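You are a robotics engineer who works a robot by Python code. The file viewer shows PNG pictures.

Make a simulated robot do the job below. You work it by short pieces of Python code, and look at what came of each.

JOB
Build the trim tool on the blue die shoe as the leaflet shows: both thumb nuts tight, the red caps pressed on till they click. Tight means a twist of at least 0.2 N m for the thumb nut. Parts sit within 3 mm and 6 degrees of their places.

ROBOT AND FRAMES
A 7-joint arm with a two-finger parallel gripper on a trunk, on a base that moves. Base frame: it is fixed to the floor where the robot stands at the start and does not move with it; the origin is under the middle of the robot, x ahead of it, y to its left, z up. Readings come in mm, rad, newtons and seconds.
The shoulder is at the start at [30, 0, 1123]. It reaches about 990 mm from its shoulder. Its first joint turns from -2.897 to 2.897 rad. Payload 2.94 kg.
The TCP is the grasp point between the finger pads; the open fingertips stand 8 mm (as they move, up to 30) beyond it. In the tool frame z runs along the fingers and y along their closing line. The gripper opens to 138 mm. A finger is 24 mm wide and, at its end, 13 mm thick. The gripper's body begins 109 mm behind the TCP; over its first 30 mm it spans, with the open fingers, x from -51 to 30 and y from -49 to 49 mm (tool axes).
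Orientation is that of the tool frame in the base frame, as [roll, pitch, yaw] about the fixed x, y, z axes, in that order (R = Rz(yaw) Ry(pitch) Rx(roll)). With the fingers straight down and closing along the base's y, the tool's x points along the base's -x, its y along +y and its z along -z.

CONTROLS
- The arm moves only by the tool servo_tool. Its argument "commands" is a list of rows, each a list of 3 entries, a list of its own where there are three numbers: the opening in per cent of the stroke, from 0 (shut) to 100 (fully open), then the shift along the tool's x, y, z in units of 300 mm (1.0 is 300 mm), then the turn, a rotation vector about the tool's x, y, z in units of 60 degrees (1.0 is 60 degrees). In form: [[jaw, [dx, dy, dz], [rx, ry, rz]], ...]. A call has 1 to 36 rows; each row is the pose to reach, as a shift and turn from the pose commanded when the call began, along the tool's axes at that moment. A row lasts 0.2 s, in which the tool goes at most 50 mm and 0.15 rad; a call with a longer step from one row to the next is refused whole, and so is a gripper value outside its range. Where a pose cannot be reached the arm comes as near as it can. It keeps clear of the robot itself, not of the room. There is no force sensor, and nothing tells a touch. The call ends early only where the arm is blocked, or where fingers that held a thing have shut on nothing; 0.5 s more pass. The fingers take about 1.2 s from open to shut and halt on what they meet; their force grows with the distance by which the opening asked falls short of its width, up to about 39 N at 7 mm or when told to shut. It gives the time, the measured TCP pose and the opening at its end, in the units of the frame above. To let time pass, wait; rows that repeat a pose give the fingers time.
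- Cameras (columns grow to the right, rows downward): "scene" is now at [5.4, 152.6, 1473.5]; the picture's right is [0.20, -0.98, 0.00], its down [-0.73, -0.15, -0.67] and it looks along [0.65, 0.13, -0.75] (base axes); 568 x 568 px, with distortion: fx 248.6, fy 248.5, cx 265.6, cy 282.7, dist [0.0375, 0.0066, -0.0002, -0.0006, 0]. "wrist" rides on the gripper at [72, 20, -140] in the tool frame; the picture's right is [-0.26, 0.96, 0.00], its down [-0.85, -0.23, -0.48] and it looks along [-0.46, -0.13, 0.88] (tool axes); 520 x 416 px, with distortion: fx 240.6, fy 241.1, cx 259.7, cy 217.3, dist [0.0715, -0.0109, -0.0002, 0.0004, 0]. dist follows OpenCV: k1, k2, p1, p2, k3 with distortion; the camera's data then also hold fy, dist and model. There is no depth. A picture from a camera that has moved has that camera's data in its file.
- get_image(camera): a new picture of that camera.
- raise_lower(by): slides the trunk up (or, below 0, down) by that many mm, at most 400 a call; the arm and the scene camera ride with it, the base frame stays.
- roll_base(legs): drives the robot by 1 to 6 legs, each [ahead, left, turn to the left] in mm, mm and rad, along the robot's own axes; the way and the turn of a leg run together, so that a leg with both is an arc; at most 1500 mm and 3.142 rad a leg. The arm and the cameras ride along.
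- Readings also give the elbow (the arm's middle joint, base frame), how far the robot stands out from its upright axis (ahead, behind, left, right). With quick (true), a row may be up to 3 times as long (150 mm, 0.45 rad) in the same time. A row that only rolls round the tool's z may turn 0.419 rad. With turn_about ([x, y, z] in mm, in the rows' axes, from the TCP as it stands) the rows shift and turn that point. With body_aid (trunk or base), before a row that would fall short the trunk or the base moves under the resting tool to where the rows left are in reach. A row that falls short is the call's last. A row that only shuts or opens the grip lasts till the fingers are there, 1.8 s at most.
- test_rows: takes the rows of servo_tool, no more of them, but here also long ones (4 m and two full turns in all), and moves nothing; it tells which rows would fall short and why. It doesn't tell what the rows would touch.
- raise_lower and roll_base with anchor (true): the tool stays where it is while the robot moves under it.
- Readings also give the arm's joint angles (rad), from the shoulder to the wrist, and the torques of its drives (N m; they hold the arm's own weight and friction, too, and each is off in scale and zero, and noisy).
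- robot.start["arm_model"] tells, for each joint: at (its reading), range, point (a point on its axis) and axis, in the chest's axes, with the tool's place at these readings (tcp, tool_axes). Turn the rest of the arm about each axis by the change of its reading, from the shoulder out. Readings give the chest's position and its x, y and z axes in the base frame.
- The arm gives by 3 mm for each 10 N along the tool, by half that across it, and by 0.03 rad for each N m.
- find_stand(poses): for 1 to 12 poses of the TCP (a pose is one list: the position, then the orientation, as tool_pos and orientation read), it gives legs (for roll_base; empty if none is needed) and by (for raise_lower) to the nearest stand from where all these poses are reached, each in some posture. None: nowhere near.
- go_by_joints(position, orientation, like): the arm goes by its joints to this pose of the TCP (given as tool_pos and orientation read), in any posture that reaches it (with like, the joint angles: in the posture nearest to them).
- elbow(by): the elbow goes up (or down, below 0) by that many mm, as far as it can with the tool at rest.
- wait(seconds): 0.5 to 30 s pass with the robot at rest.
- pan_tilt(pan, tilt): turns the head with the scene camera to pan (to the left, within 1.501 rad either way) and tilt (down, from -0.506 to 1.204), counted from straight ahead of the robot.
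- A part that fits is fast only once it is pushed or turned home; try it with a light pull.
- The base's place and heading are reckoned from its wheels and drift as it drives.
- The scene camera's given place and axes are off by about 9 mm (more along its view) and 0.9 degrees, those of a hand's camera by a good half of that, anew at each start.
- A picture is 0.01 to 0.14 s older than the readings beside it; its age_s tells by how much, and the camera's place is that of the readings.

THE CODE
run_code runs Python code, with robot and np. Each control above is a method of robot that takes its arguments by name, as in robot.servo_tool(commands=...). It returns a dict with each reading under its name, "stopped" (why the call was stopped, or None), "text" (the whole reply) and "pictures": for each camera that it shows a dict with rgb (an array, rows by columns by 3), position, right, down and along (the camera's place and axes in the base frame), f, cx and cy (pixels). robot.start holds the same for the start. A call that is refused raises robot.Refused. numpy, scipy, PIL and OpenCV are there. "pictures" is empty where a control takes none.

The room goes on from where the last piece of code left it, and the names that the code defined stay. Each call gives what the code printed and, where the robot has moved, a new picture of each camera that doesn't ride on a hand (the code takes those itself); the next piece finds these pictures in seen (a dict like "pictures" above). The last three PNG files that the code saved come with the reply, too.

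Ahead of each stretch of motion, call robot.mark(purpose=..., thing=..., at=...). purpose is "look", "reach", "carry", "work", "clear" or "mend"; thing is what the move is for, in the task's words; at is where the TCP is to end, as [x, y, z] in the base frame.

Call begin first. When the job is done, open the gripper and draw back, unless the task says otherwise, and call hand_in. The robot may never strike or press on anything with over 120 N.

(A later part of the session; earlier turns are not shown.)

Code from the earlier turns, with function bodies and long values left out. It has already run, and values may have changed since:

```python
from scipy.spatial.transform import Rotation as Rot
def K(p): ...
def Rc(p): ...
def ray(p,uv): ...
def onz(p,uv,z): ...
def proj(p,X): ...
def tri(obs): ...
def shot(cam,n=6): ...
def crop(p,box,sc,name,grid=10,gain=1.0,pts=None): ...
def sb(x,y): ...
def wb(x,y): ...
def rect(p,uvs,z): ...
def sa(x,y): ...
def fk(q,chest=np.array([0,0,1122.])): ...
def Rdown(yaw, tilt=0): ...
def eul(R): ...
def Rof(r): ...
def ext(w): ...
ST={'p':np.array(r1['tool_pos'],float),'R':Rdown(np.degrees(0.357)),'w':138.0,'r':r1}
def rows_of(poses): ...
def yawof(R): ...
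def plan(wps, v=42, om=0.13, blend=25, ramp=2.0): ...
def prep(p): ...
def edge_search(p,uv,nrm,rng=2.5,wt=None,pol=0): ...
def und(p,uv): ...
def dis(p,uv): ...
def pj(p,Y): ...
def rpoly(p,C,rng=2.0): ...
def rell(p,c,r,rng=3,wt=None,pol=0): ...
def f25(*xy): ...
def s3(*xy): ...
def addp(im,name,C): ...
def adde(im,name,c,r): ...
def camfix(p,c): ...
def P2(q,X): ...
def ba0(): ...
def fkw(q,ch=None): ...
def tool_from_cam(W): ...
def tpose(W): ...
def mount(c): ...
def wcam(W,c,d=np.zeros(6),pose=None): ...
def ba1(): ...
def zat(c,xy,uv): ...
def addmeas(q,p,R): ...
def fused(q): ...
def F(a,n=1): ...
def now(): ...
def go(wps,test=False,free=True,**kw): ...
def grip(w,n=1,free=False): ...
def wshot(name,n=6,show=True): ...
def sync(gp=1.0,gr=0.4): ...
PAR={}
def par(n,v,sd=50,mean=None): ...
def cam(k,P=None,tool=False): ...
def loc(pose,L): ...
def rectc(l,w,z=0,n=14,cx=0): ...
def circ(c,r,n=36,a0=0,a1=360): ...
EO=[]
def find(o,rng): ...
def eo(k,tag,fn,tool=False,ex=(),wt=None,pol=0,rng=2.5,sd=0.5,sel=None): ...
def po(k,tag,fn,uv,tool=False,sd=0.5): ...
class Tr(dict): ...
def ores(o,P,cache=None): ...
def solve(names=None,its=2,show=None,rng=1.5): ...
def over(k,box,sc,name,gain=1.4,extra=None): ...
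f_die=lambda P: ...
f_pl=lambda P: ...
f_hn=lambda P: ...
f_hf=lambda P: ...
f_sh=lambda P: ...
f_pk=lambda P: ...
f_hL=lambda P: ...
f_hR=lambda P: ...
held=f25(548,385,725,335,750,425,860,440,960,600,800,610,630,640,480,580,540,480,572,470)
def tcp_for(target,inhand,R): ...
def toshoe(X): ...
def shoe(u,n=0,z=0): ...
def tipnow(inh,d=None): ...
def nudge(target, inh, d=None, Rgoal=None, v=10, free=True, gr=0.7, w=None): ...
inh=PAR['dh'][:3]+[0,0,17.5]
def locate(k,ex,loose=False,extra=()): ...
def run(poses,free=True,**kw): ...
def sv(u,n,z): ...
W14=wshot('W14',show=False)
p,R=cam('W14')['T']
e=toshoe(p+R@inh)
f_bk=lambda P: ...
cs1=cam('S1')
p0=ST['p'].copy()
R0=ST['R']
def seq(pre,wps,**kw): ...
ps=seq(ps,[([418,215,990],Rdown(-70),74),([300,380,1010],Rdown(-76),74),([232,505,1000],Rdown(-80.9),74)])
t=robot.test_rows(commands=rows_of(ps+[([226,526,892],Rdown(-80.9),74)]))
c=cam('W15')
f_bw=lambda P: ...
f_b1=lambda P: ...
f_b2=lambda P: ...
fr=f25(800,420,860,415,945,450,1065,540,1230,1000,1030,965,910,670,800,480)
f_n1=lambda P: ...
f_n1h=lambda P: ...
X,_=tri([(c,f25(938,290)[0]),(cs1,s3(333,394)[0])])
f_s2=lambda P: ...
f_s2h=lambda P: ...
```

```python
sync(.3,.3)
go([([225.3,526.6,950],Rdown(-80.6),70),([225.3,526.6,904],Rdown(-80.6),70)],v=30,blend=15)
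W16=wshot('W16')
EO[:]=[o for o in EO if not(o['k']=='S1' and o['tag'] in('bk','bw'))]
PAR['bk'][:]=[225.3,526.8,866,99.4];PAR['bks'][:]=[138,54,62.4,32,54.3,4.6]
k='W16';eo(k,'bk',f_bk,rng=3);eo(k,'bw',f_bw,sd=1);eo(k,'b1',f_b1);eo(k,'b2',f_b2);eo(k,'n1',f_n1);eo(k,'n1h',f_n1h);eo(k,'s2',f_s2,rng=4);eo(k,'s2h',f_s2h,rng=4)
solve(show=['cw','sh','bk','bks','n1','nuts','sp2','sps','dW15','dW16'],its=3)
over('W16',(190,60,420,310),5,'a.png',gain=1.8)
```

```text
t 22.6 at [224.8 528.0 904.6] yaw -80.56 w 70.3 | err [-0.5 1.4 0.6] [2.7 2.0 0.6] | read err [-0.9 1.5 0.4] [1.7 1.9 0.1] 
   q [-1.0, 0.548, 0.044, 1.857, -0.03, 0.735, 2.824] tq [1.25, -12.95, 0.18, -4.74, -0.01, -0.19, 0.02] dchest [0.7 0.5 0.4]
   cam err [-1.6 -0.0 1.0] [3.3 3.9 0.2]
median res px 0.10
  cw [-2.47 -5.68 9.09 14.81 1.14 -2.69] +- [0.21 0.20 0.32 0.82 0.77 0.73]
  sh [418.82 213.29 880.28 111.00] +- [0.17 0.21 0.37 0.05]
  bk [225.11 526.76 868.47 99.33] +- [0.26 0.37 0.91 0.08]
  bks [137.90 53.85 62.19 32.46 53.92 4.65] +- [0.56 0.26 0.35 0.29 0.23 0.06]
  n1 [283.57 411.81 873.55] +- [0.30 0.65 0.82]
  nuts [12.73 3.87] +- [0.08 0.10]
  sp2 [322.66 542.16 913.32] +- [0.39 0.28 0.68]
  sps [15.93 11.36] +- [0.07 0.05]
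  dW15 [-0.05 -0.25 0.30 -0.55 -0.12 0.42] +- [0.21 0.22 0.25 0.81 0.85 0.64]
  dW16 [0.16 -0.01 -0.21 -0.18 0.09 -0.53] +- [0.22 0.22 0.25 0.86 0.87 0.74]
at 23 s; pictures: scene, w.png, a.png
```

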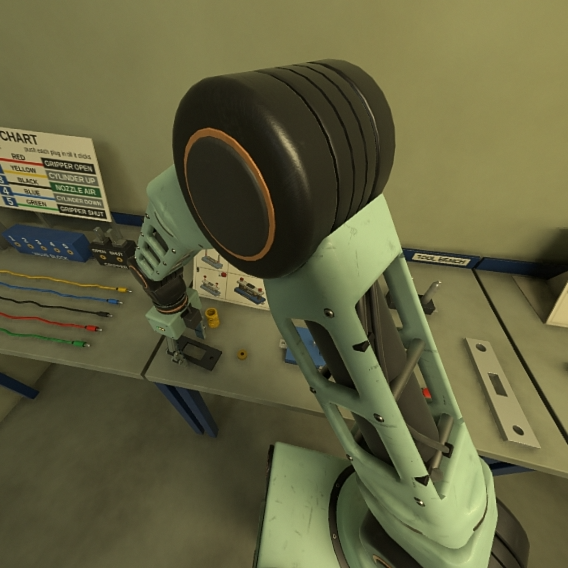

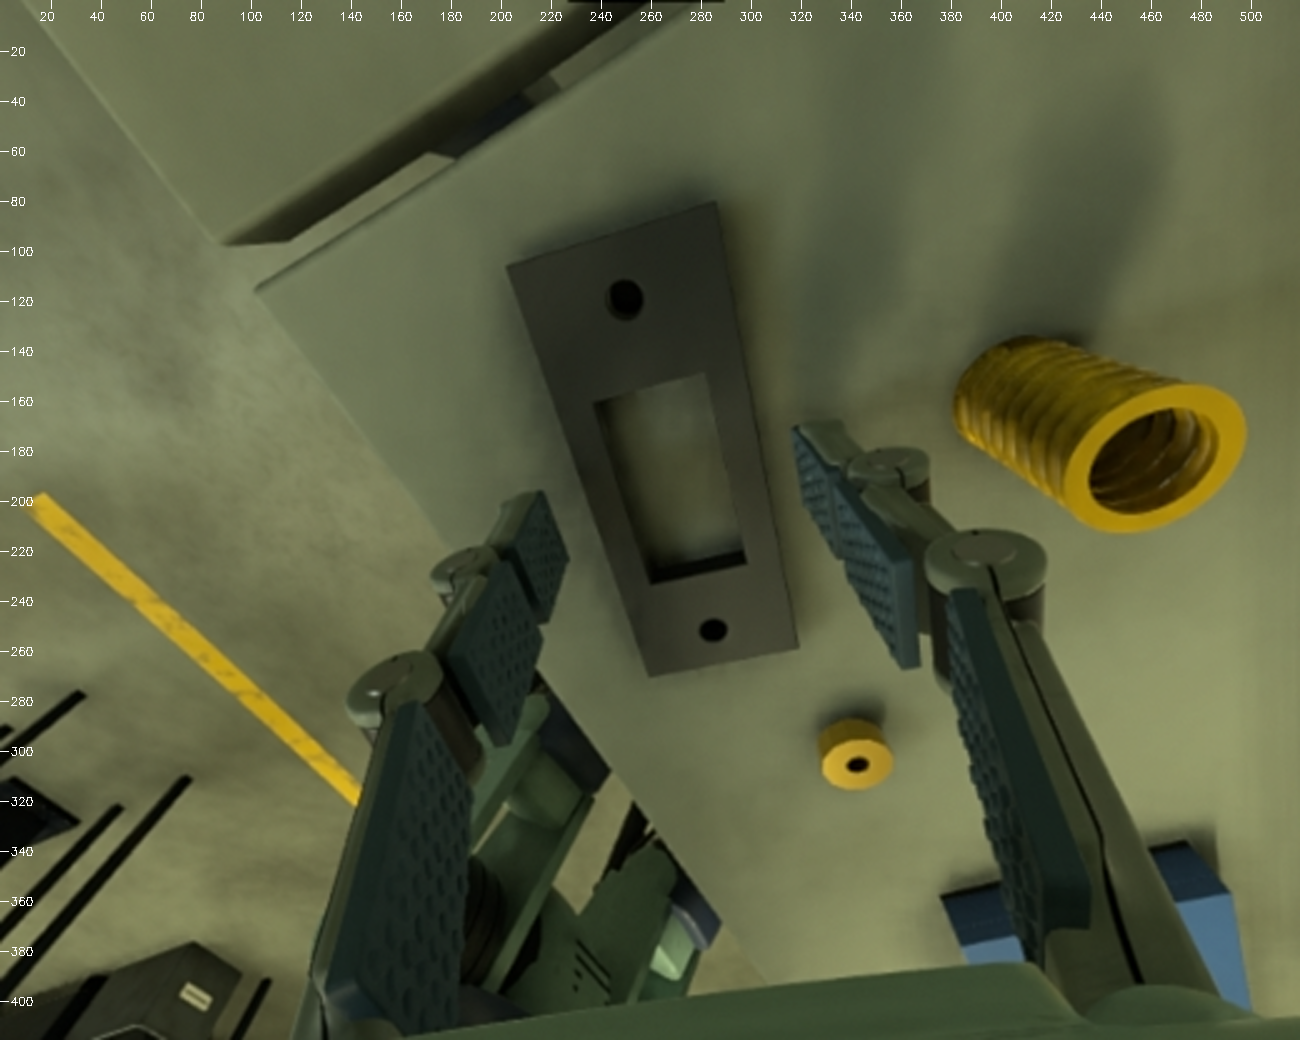

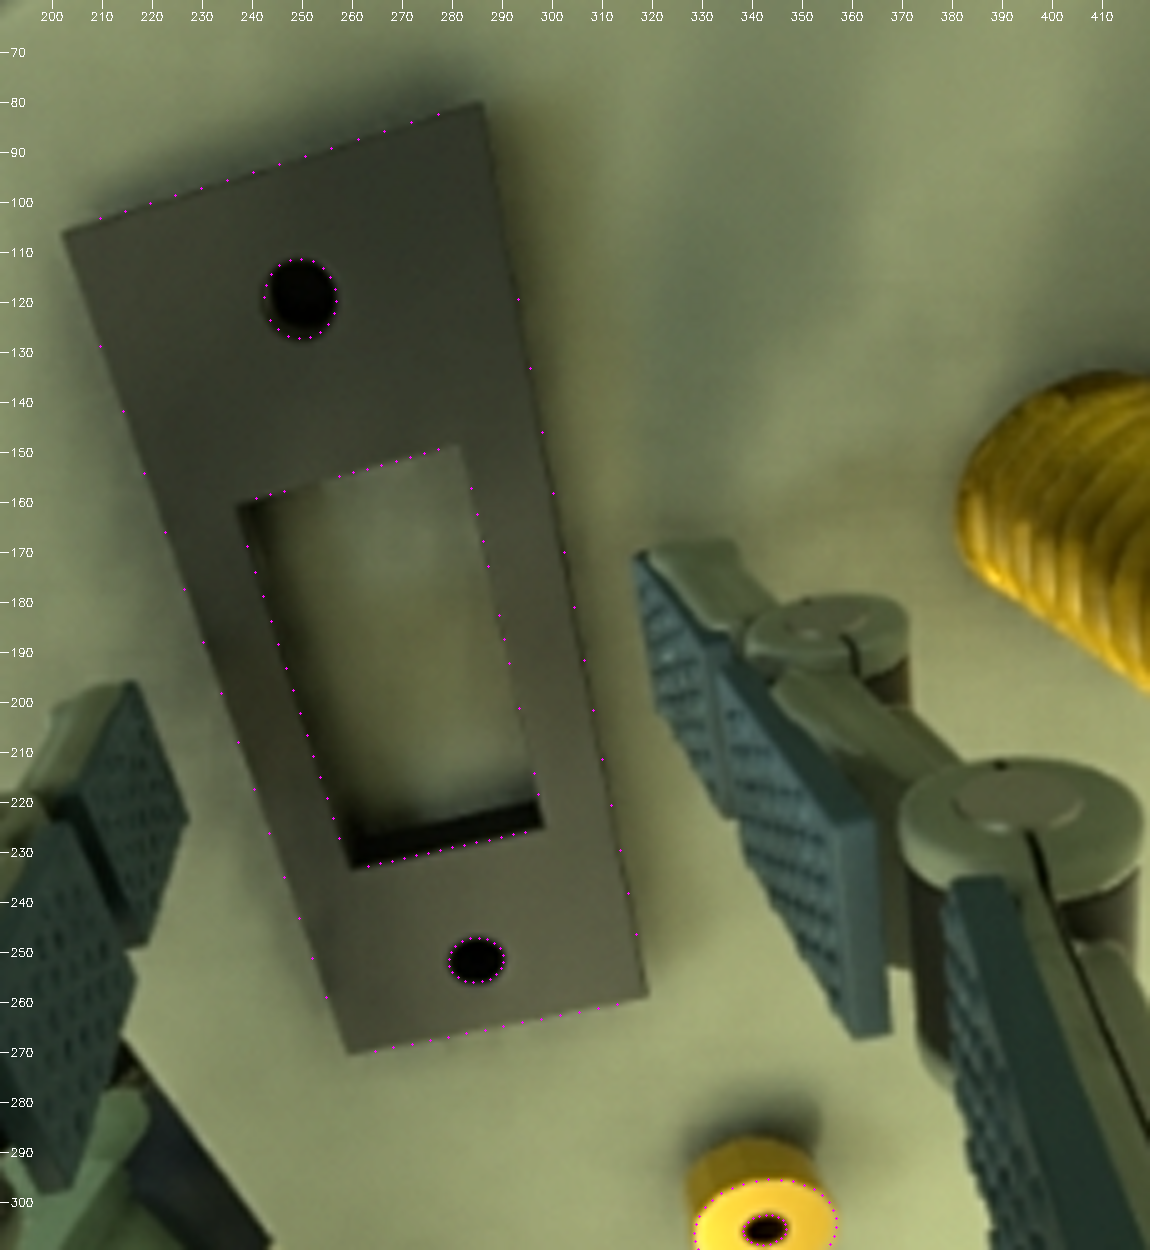

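```python
print(zat(cam('W16'),onz(cam('W16'),(279,229.3),868.5),(278.6,223.6)))
# studs from the earlier views
par('stud',[54,32,3.2])
f_sL=lambda P:loc(P['sh'],circ([P['stud'][0],0,P['stud'][1]],P['stud'][2],20));f_sR=lambda P:loc(P['sh'],circ([-P['stud'][0],0,P['stud'][1]],P['stud'][2],20))
for k in('W6','W7','W14'): eo(k,'sL',f_sL,rng=1.5);eo(k,'sR',f_sR,rng=1.5)
solve(['stud']);over('W14',(225,105,310,300),7,'b.png',gain=1.2)
p,R=now()
go([(ST['p']+np.array([225.1,526.9,891.2])-p,Rot.from_rotvec([-.002,-.0015,-.001]).as_matrix()@ST['R'],66)],v=10,ramp=1)
r=grip(44);W17=wshot('W17',show=False);crop(W17,(180,60,380,300),4,'a.png',gain=1.8);
```

```text
(np.float64(859.3), array([-0.2,  0. ]))
median res px 0.20
  stud [53.96 33.35 3.05] +- [0.05 0.11 0.03]
t 23.6 at [225.1 525.4 890.6] yaw -80.62 w 66.8 | err [-0.9 -0.6 0.2] [2.8 4.7 0.7] | read err [-0.8 0.0 0.7] [3.7 3.4 1.1] 
   q [-1.049, 0.572, -0.021, 1.868, 0.023, 0.702, 2.779] tq [1.14, -12.07, 0.04, -4.48, -0.08, -0.24, 0.1] dchest [0.7 1.3 1.2]
t 24.4 at [225.5 525.3 890.6] yaw -80.59 w 54.2 | err [-0.5 -0.6 0.2] [2.6 3.5 1.2] | read err [-0.9 -0.1 0.6] [3.7 3.4 1.1] 
   q [-1.049, 0.572, -0.021, 1.868, 0.021, 0.702, 2.78] tq [0.56, -12.41, 0.12, -4.9, 0.01, -0.15, 0.03] dchest [0.7 1.3 1.1]
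   cam err [-1.0 0.0 0.8] [3.7 5.6 1.1]
at 24 s; pictures: scene, b.png, a.png
```

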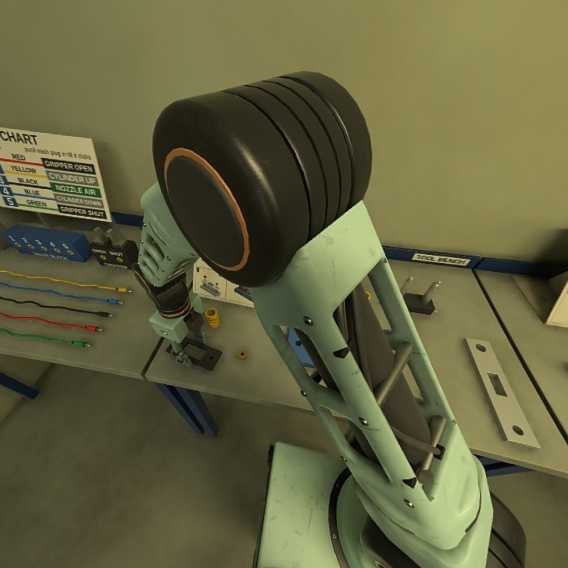

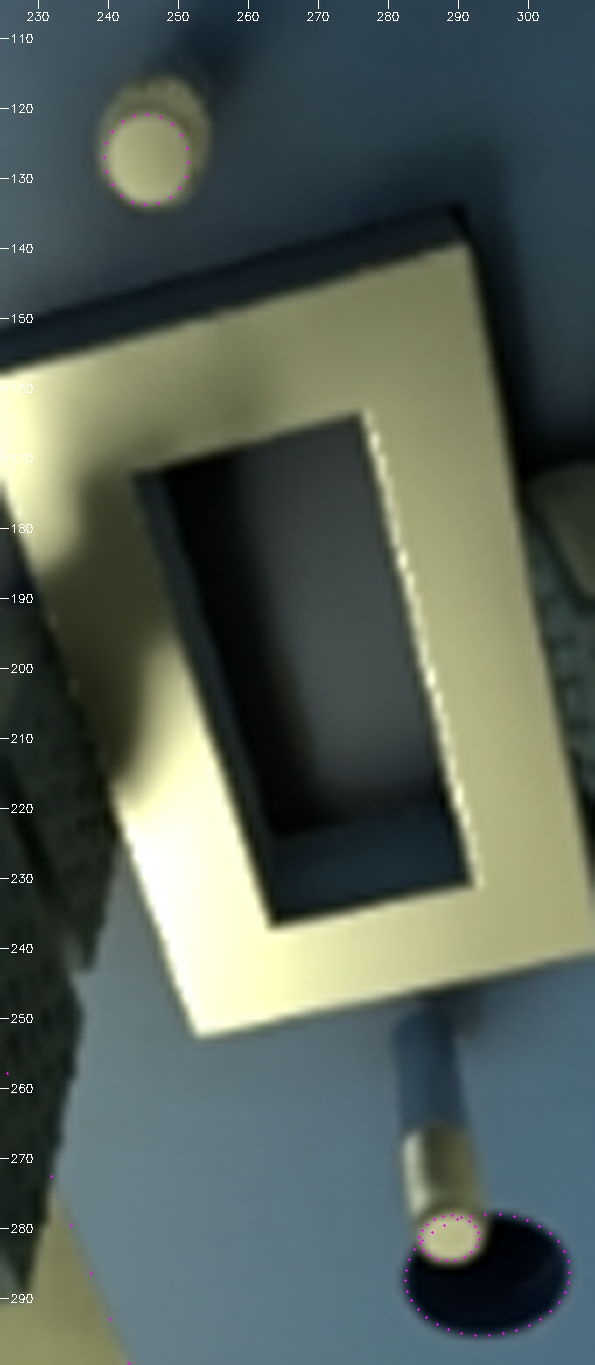

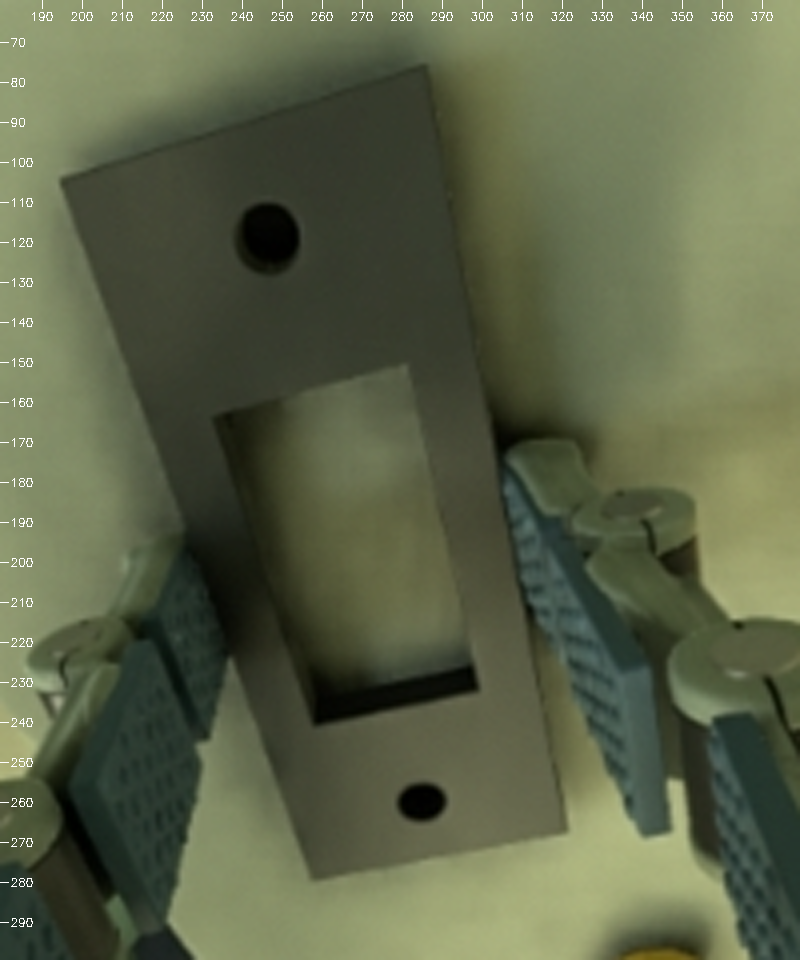

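```python
def loc6(pose,L): return pose[:3]+Rot.from_rotvec(np.radians(pose[3:6])).apply(np.atleast_2d(L))
PAR['bks'][:]=[138,54,62.2,32.3,54,4.66]
def fit_bh(k,init):
    par('bh',init,[5,5,5,.3,1,3]);EO[:]=[o for o in EO if not o['tag'].startswith('bh')]
    eo(k,'bh0',lambda P:loc6(P['bh'],rectc(138,54)),tool=True);eo(k,'bh1',lambda P:loc6(P['bh'],rectc(62.2,32.3)),tool=True,sd=1)
    eo(k,'bh2',lambda P:loc6(P['bh'],circ([54,0,0],4.66,20)),tool=True);eo(k,'bh3',lambda P:loc6(P['bh'],circ([-54,0,0],4.66,20)),tool=True);solve(['bh'],its=3)
fit_bh('W17',[1.3,0,22.2,0,0,0])
inh=loc6(PAR['bh'],[0,0,8])[0];Rt=Rdown(-69.0+PAR['bh'][5]);pt=tcp_for(shoe(0,0,37.5),inh,Rt)
robot.mark(purpose='carry',thing='black clamp plate',at=[float(v) for v in pt-[0,0,27]])
sync(.3,.3)
go([(ST['p']+[0,-3,85],Rdown(-80),44),(pt+[0,0,38],Rt,44),(pt,Rt,44)],blend=18)
W18=wshot('W18')
```

```text
median res px 0.14
  bh [0.98 -0.18 22.63 -0.10 -0.04 -0.02] +- [0.06 0.07 0.29 0.27 0.26 0.08]
t 27.7 at [419.5 213.3 946.8] yaw -68.97 w 54.2 | err [0.1 0.9 -1.6] [1.1 0.2 0.9] | read err [-0.3 1.9 -2.3] [0.9 -2.4 3.0] 
   q [-0.459, 0.133, -0.321, 2.363, 0.07, 0.653, 1.646] tq [1.36, -7.07, -0.58, -4.95, 0.1, -0.17, -0.03] dchest [0.8 1.3 1.1]
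   cam err [0.3 0.9 -0.8] [1.3 -0.3 -0.7]
at 28 s; pictures: scene, w.png
```

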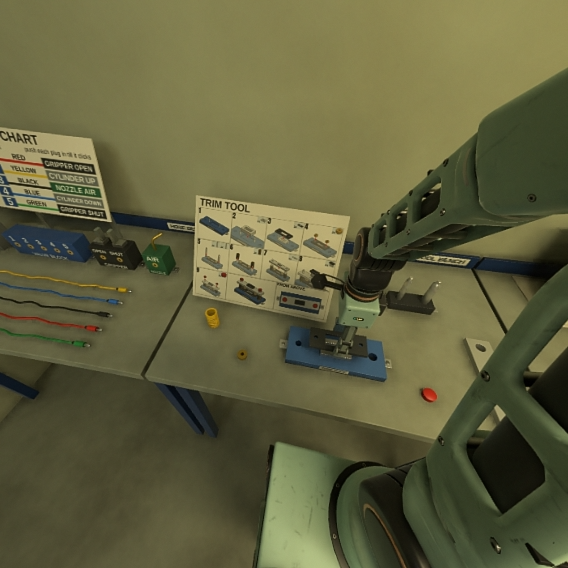

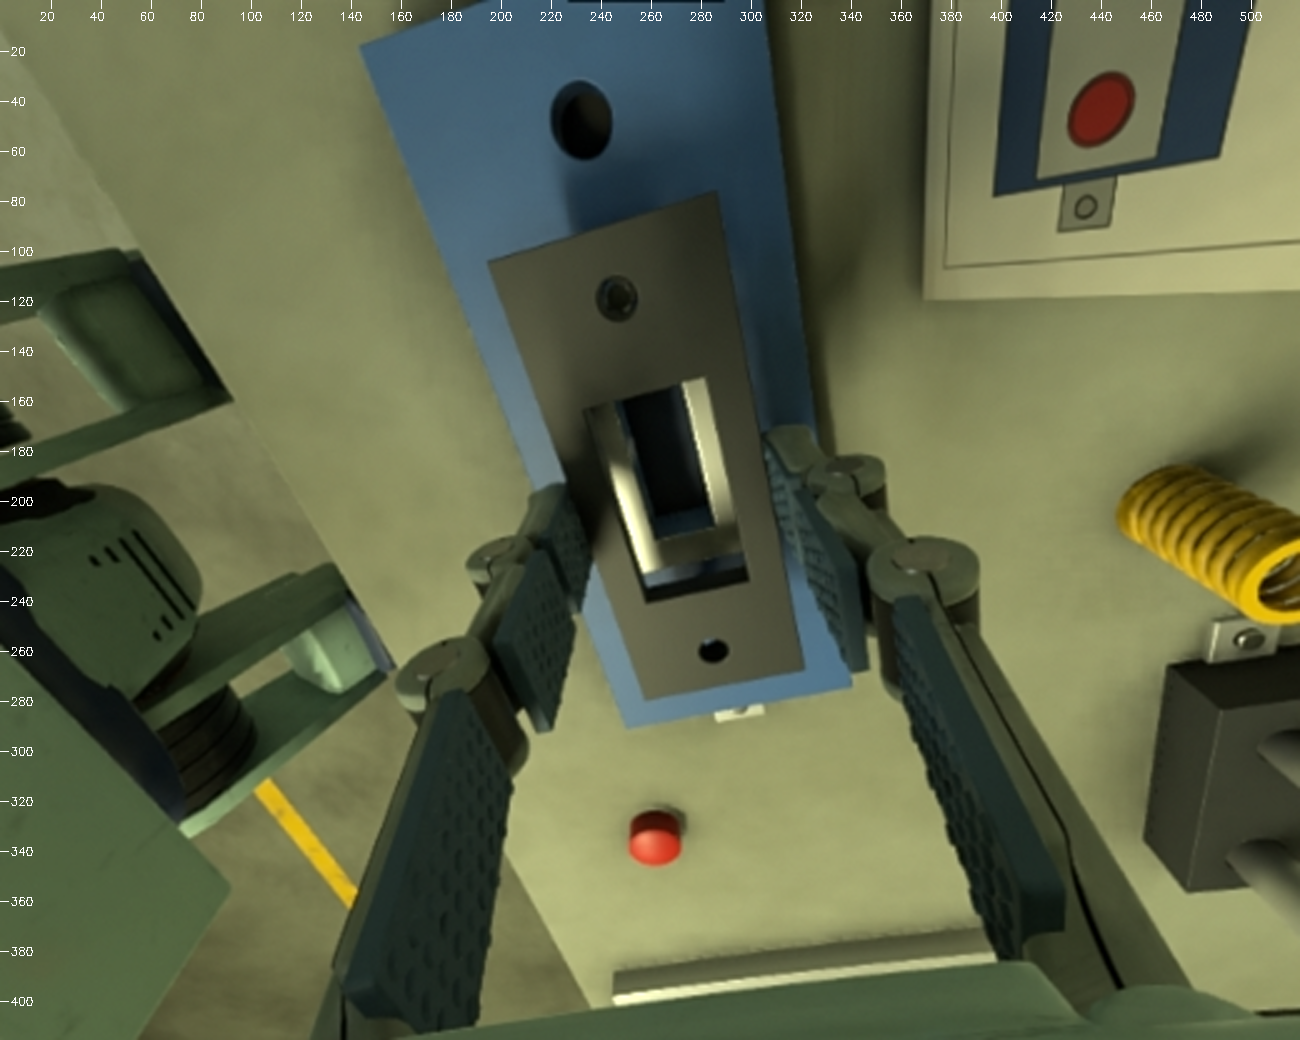

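```python
heldb=f25(485,260,718,188,765,425,890,450,980,580,805,672,645,703,580,620,400,680,470,550,562,475)
locate('W18',[heldb],True,[('hL',f_hL)]);fit_bh('W18',np.r_[PAR['bh'][:3],0,0,0])
p,R=cam('W18')['T'];E=[toshoe(p+R@loc6(PAR['bh'],[s*54,0,8])[0])-[s*54,0,0] for s in(1,-1)];print(F(E,2))
if np.abs(np.array(E)[:,:2]).max()<1.2:
    e=np.mean(E,0);p0=ST['p'].copy();R0=ST['R']
    go([(p0+sv(-e[0],-e[1],-3),R0,44),(p0+sv(-e[0],-e[1],-9),R0,44)],v=5,blend=0,ramp=1,free=False)
    if now()[0][2]-ST['p'][2]<1.5:
        go([(p0+sv(-e[0],-e[1],9-e[2]),R0,44)],v=8,ramp=1,free=False)
    W19=wshot('W19');locate('W19',[heldb],True,[('hL',f_hL)])
    p,R=cam('W19')['T'];print(F([toshoe(p+R@loc6(PAR['bh'],[s*54,0,8])[0])-[s*54,0,0] for s in(1,-1)],2))
```

```text
median res px 0.11
  dW18 [0.26 0.31 0.75 -0.58 0.42 -1.72] +- [0.22 0.18 0.16 1.86 2.41 1.27]
median res px 0.15
  bh [0.93 -0.06 22.70 -0.04 0.00 0.03] +- [0.07 0.06 0.26 0.27 0.23 0.07]
[0.96 -1.02 36.73 0.96 -0.81 36.65]
t 28.7 at [419.5 211.2 939.2] yaw -69.04 w 54.2 | err [0.7 -0.0 -0.2] [1.8 -0.9 -0.3] | read err [0.4 0.2 0.3] [0.9 -2.4 1.0] 
   q [-0.452, 0.15, -0.321, 2.374, 0.082, 0.625, 1.63] tq [1.3, -7.51, -0.32, -5.14, 0.17, -0.22, -0.04] dchest [0.9 1.4 1.1]
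t 29.6 at [419.9 211.2 924.2] yaw -69.06 w 54.2 | err [1.1 0.0 3.4] [0.1 3.0 -0.8] | read err [0.9 -0.9 5.0] [2.2 2.6 2.0] 
   q [-0.44, 0.194, -0.312, 2.381, 0.11, 0.581, 1.604] tq [1.46, -4.98, -0.12, -3.25, 0.17, -0.54, -0.22] dchest [0.2 1.1 1.4]
   cam err [-0.1 0.3 3.7] [0.9 3.7 0.3]
median res px 0.10
  dW19 [-0.71 0.08 0.83 0.03 0.32 -1.95] +- [0.16 0.13 0.15 1.73 2.32 1.09]
[-0.99 0.32 14.09 -0.99 0.72 13.94]
at 30 s; pictures: scene, w.png
```

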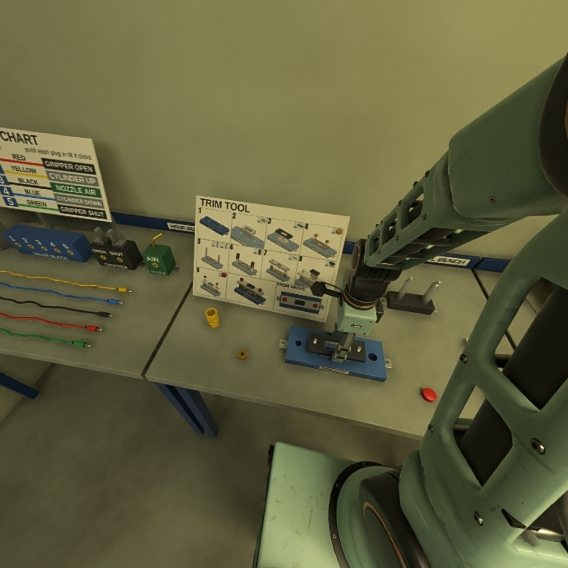

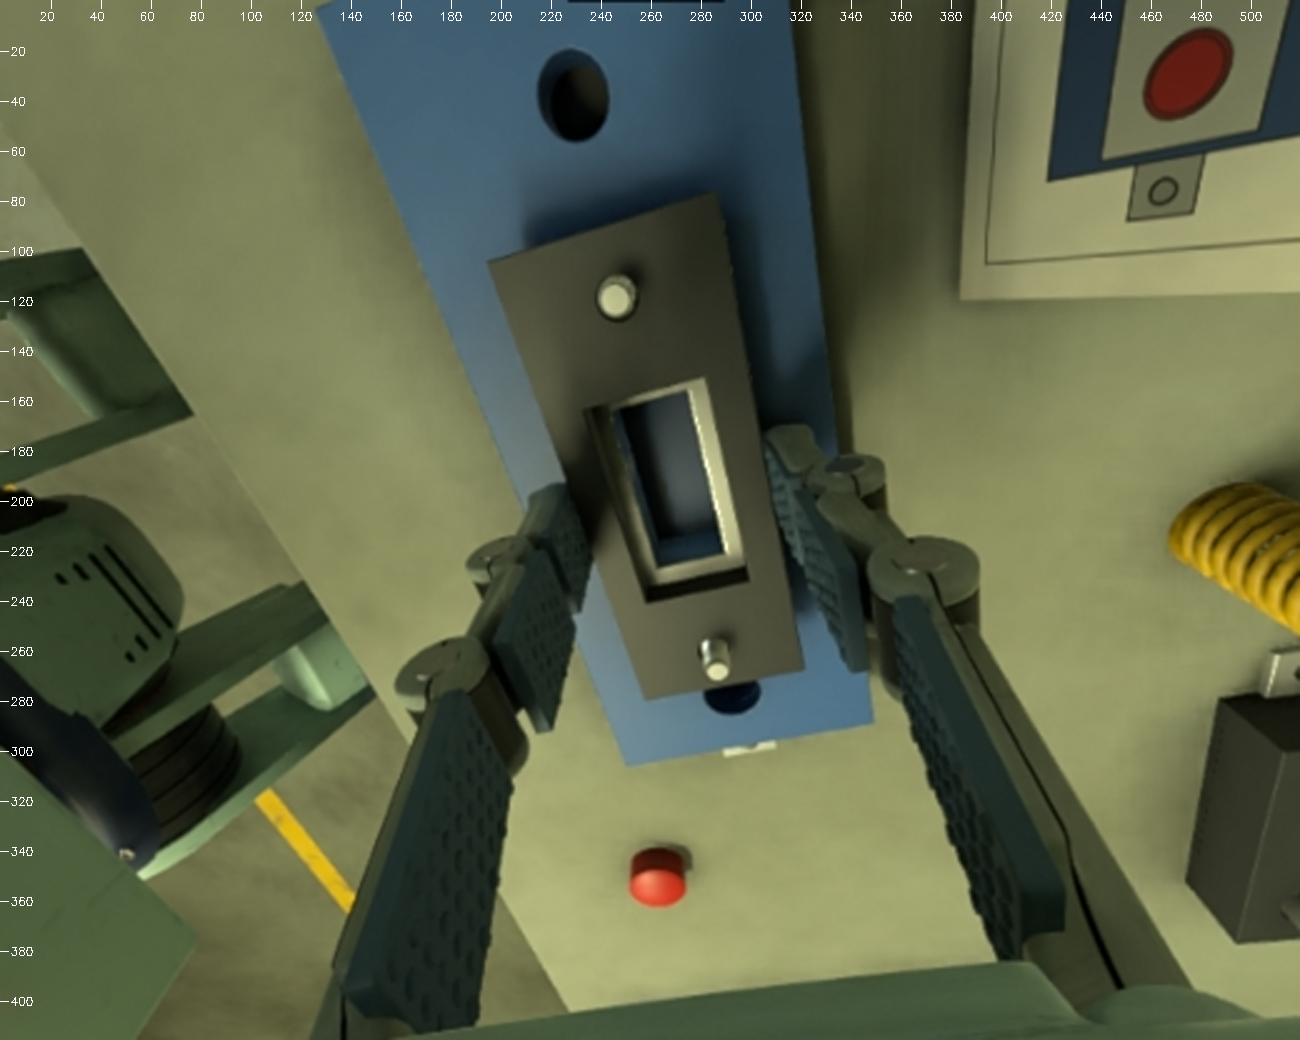

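```python
rect(cam('W4'),f25(608,430,692,408,732,578,658,594),876.7)
PAR['dies'][2:]=[52,22]
f_dw=lambda P:loc(P['die'],rectc(*P['dies'][2:]))
for k in('W2','W3','W4'): eo(k,'dw',f_dw)
solve(['dies','die'])
par('die2',np.r_[shoe(-.5,.5,10.8),111])
f_dw2=lambda P:loc(P['die2'],rectc(*P['dies'][2:]))
for k in('W18','W19'): eo(k,'dw',f_dw2,sel=list(range(0,11))+list(range(31,56)))
solve(['die2']);print(F(toshoe(PAR['die2'][:3]),2))
ct=cam('W19',tool=True)
ex=np.concatenate([P2(ct,loc6(PAR['bh'],np.array([[-31.1,y,z] for y in(-10,0,10)]))) for z in(0,8,10,12)])
a=over('W19',(225,140,315,280),8,'a.png',gain=1.8,extra=ex);over('W18',(225,140,315,280),8,'b.png',gain=1.8,extra=ex)
S2=shot('scene');crop(S2,(280,310,400,390),10,'c.png',gain=1.8);
```

```text
c [567.7  14.4 876.7] len [22.5 52.6 22.6 52.5] ang [  56.6  -33.4 -123.6  146.4]
median res px 0.10
  dies [75.89 46.08 52.13 21.95] +- [0.07 0.07 0.12 0.10]
  die [567.55 14.40 877.17 -33.32] +- [0.07 0.05 0.19 0.11]
median res px 0.19
  die2 [417.94 213.69 894.08 110.69] +- [0.14 0.54 0.98 0.35]
[0.69 0.68 13.80]
at 30 s; pictures: a.png, b.png, c.png
```

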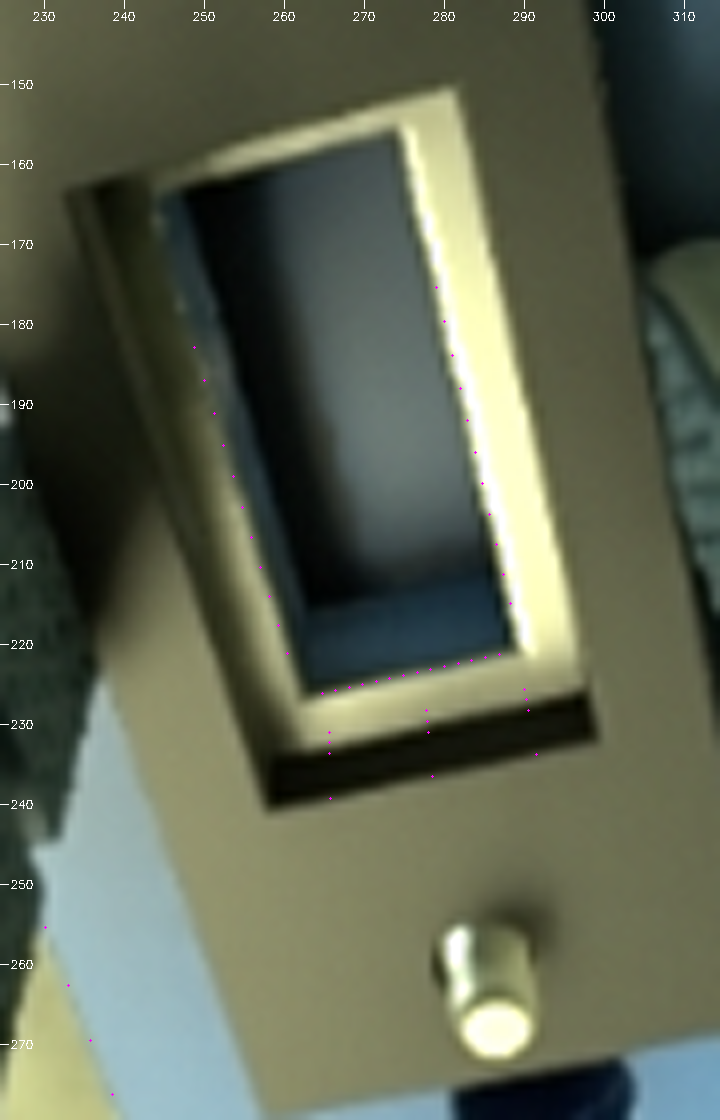

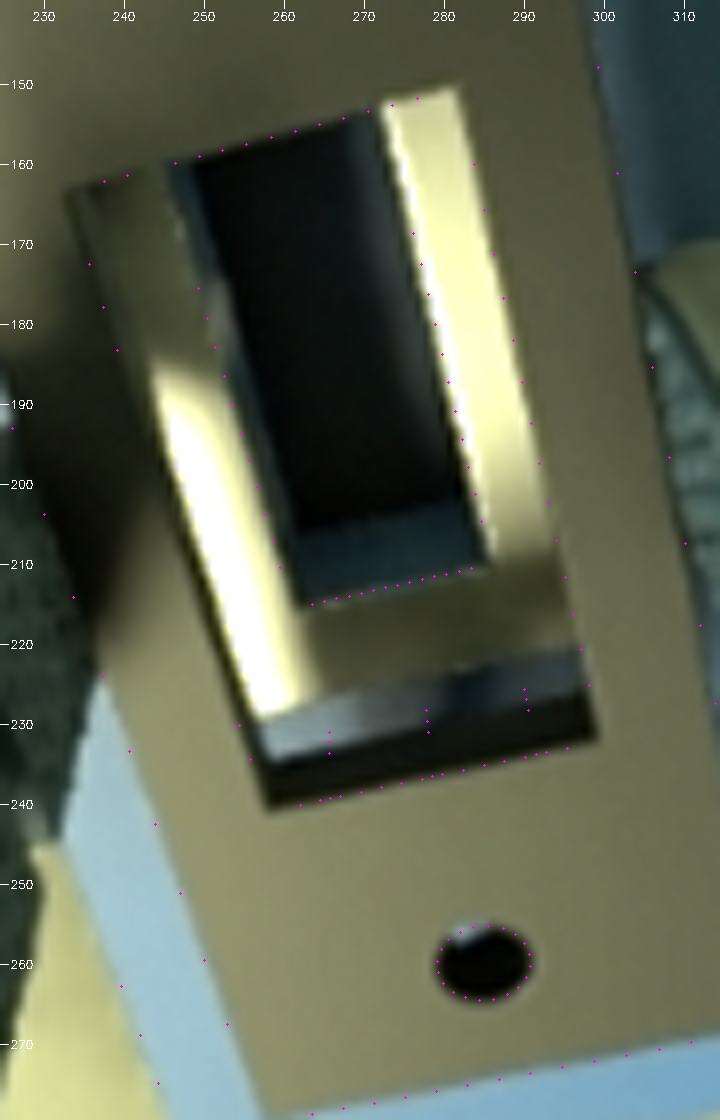

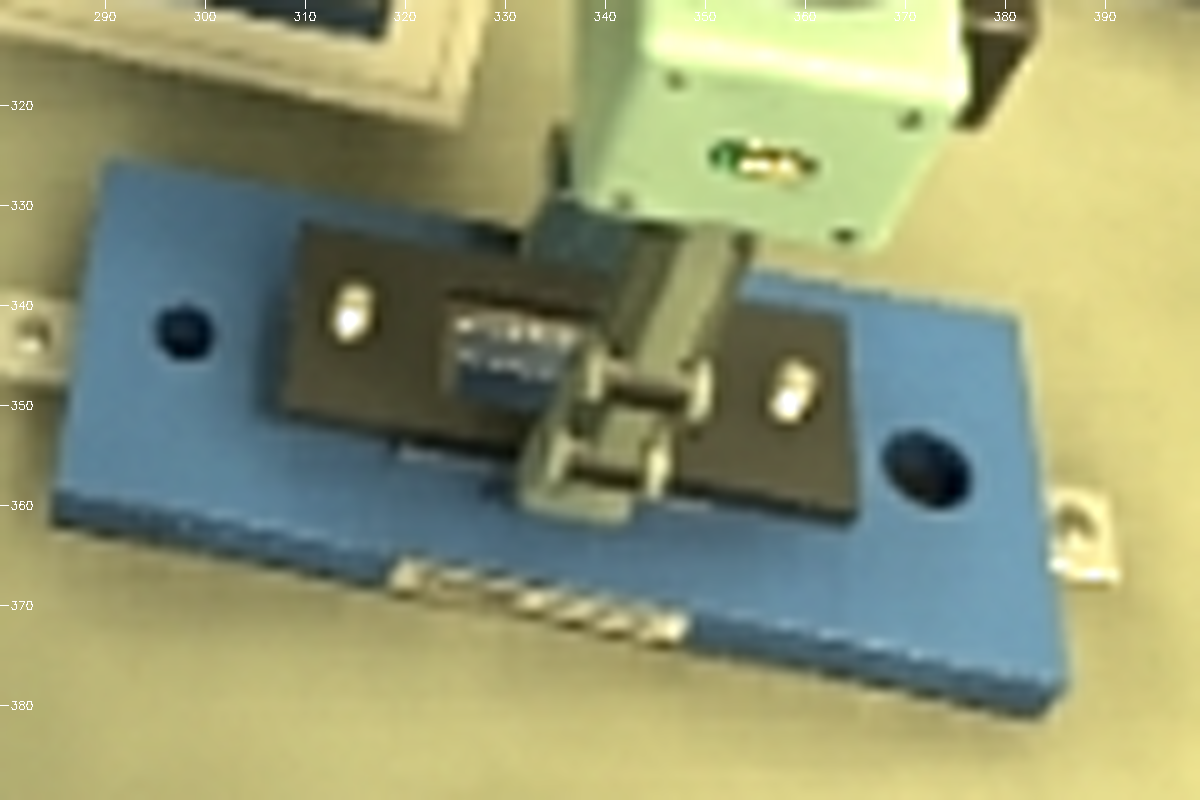

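```python
par('die2',np.r_[shoe(-.5,.5,10.8),111])
eo('W19','dw',f_dw2);eo('W18','dw',f_dw2,sel=list(range(0,11))+list(range(31,56)))
f_d2=lambda P:loc(P['die2'],rectc(*P['dies'][:2]))
eo('W18','d2',f_d2,sel=range(44,54))
solve(['die2'],its=3);print(F(toshoe(PAR['die2'][:3]),2))
c=cam('W15');ex=np.concatenate([P2(c,loc(np.r_[shoe(-.5,.5,z),111],rectc(76,46,n=6))[:24]) for z in(0,10.8,14)])
over('W15',(370,310,420,380),14,'a.png',gain=1.8,extra=ex)
over('W19',(225,140,315,280),8,'b.png',gain=1.3)
```

```text
median res px 0.20
  die2 [418.18 212.72 892.47 110.62] +- [0.07 0.18 0.40 0.28]
[-0.30 0.81 12.19]
at 30 s; pictures: a.png, b.png
```

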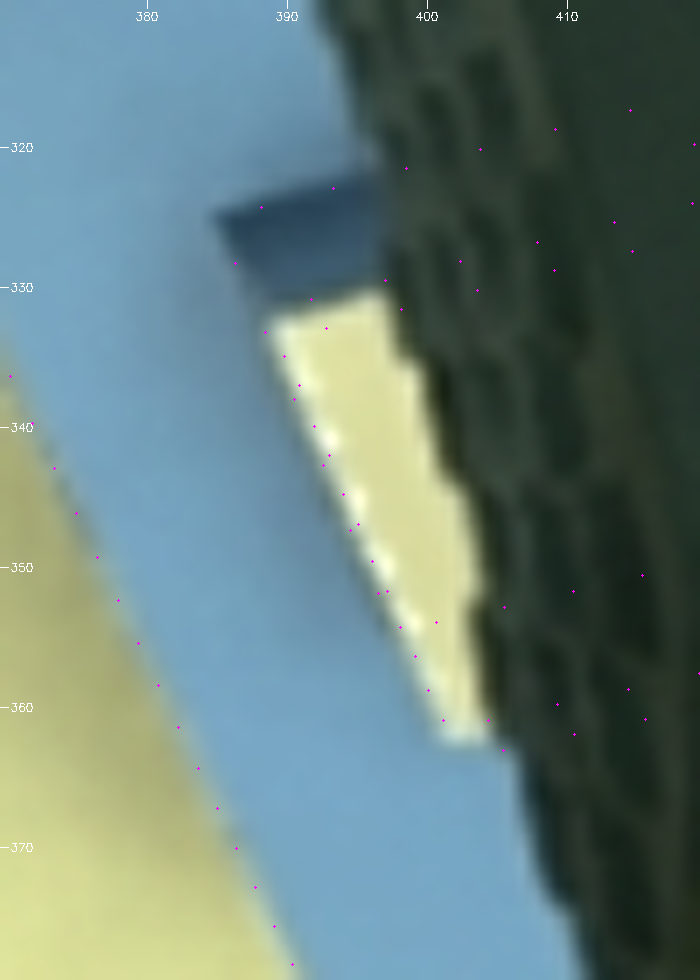

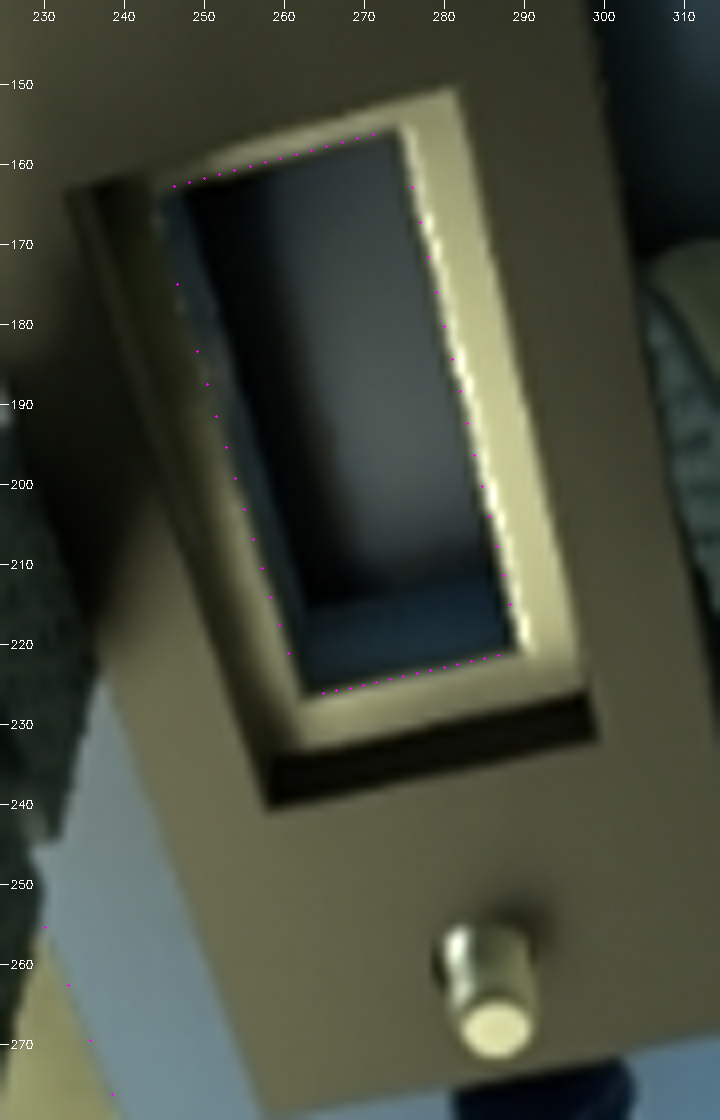

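```python
robot.mark(purpose='clear',thing='black clamp plate',at=[419,212,985])
p0=ST['p'].copy();R0=ST['R']
run([(p0+[0,0,3],R0,70),(p0+[0,0,4],R0,70)],free=False)
robot.mark(purpose='reach',thing='first thumb nut',at=[283.6,411.8,893])
ps=plan([(p0+[0,0,45],R0,70),([400,240,990],Rdown(-50),50),([283.6,411.8,975],Rdown(50),46),([283.6,411.8,925],Rdown(60),46)],blend=15,om=.14)
t=robot.test_rows(commands=rows_of(ps));print(len(ps),t['text'])
if 'every row is in reach' in t['text']: run(ps);W20=wshot('W20')
```

```text
t 30.3 at [419.4 211.8 924.5] yaw -69.06 w 70.5 | err [0.6 0.6 -0.2] [1.1 2.5 -0.8] | read err [0.8 -0.8 0.7] [2.2 2.6 -0.0] 
   q [-0.442, 0.192, -0.312, 2.382, 0.11, 0.581, 1.606] tq [1.07, -7.34, -0.22, -3.86, 0.07, -0.17, 0.0] dchest [0.7 1.2 1.1]
20 every row is in reach
t 34.7 at [283.7 411.5 925.0] yaw 59.98 w 46.0 | err [0.1 -0.3 0.0] [-4.6 1.7 -0.3] | read err [0.2 -0.4 0.2] [-6.0 1.6 -1.6] 
   q [-0.702, 0.321, 0.145, 2.176, -0.075, 0.653, 0.209] tq [0.97, -9.43, 0.21, -4.29, 0.11, -0.17, 0.09] dchest [0.7 1.2 1.1]
   cam err [1.5 0.4 0.3] [-5.2 0.4 0.8]
at 35 s; pictures: scene, w.png
```

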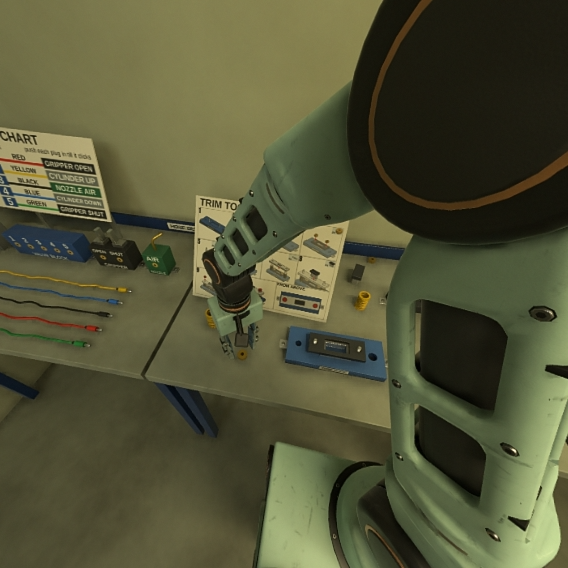

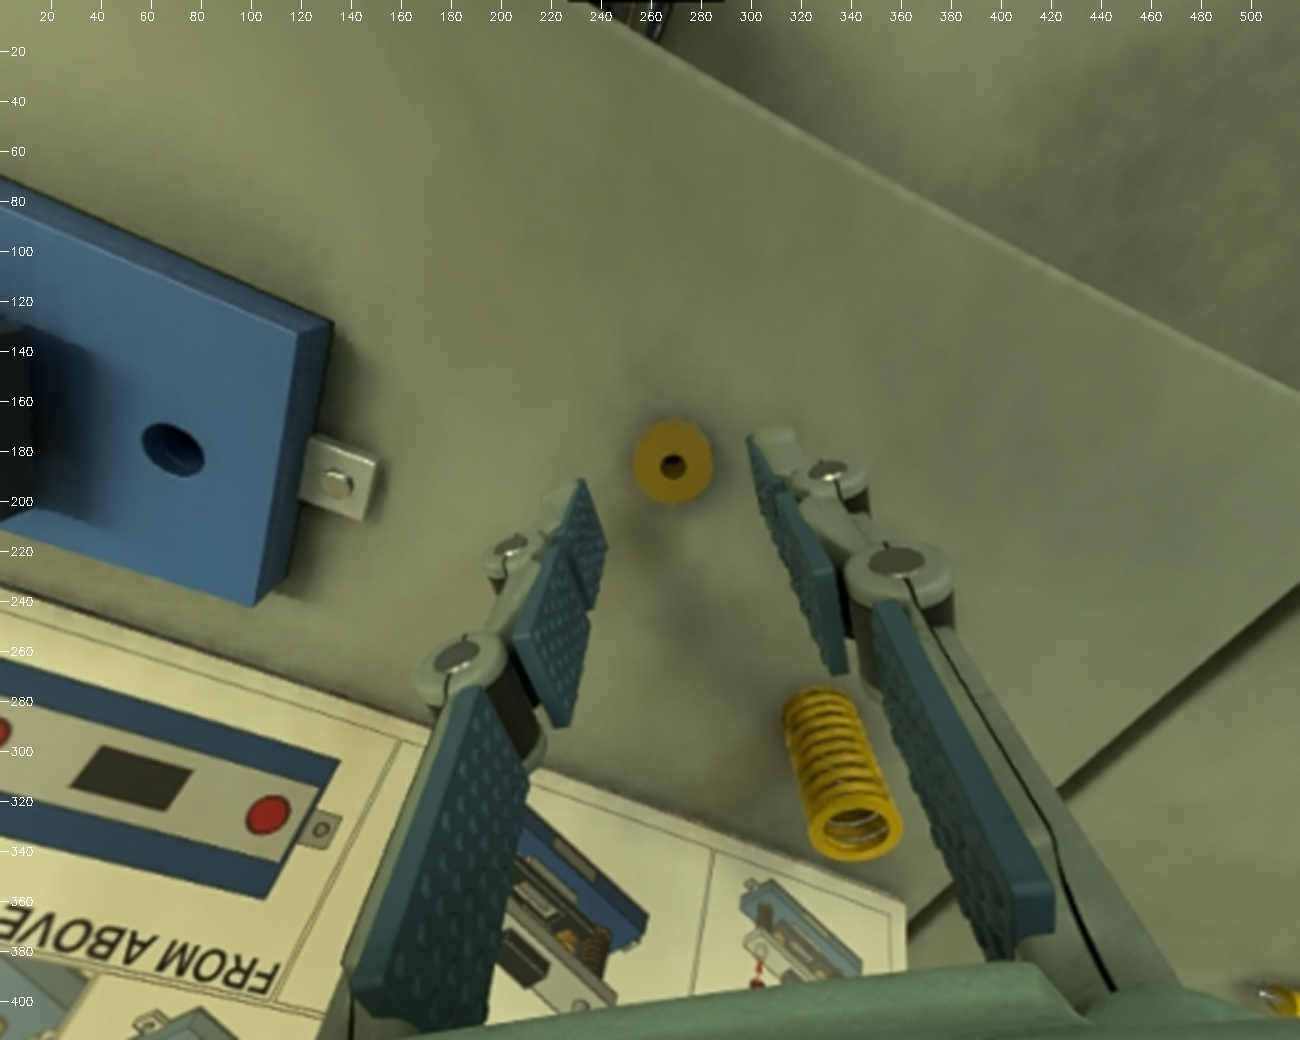

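```python
k='W20';eo(k,'sh',f_sh);eo(k,'hL',f_hL);eo(k,'n1h',f_n1h,sd=.4);eo(k,'n1',lambda P:circ(P['n1'],P['nuts'][0],20,-20,140));eo(k,'s2',f_s2);eo(k,'s2h',f_s2h)
par('tab',[860],3)
def f_shb(P):
    X=f_sh(P);X[:,2]=P['tab'][0];return X
eo(k,'shb',f_shb,sel=list(range(24,32))+list(range(40,72)));eo(k,'n1b',lambda P:circ(np.r_[P['n1'][:2],P['tab']],P['nuts'][0],16,180,300))
eo('W16','n1b',lambda P:circ(np.r_[P['n1'][:2],P['tab']],P['nuts'][0],16,50,170))
# drop the pictures taken in contact
for k in('W9','W10','W11','W12','W13'):
    EO[:]=[o for o in EO if o['k']!=k];PAR.pop('d'+k,None)
PAR.pop('dh2',None)
solve(show=['cw','cs','sh','shs','hol','stud','tab','die','bk','pl','n1','nuts','sp2','sps','dW20','dh','bh'])
over('W20',(40,110,380,360),4,'a.png',gain=1.8)
```

```text
median res px 0.10
  cw [-2.34 -5.84 8.93 13.54 1.46 -2.49] +- [0.18 0.18 0.31 0.73 0.69 0.60]
  cs [-9.66 -3.53 1.15 8.57 1.24 -3.80] +- [0.98 1.27 0.83 1.87 1.39 0.68]
  sh [418.78 213.47 880.72 111.01] +- [0.15 0.15 0.35 0.04]
  shs [243.53 99.71 77.41 47.37] +- [0.19 0.10 0.20 0.23]
  hol [93.89 8.28 10.61] +- [0.08 0.02 0.06]
  stud [53.89 33.35 3.05] +- [0.09 0.21 0.03]
  tab [862.65] +- [0.39]
  die [567.35 14.70 877.50 -33.33] +- [0.22 0.20 0.52 0.11]
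  bk [225.24 527.02 867.83 99.33] +- [0.21 0.27 0.63 0.07]
  pl [546.35 -132.07 872.85 20.74] +- [0.25 0.28 0.47 0.05]
  n1 [283.92 411.70 872.85] +- [0.18 0.20 0.38]
  nuts [12.66 4.08] +- [0.06 0.06]
  sp2 [322.89 542.47 913.10] +- [0.22 0.20 0.38]
  sps [15.96 11.38] +- [0.04 0.04]
  dW20 [-0.09 -0.31 -0.19 -0.17 0.08 0.10] +- [0.22 0.24 0.21 0.80 0.84 0.69]
  dh [-0.61 -0.14 21.35 -0.01] +- [0.22 0.12 0.50 0.14]
  bh [1.12 -0.04 22.54 -0.06 0.07 0.05] +- [0.15 0.12 0.40 0.27 0.23 0.08]
at 35 s; pictures: a.png
```

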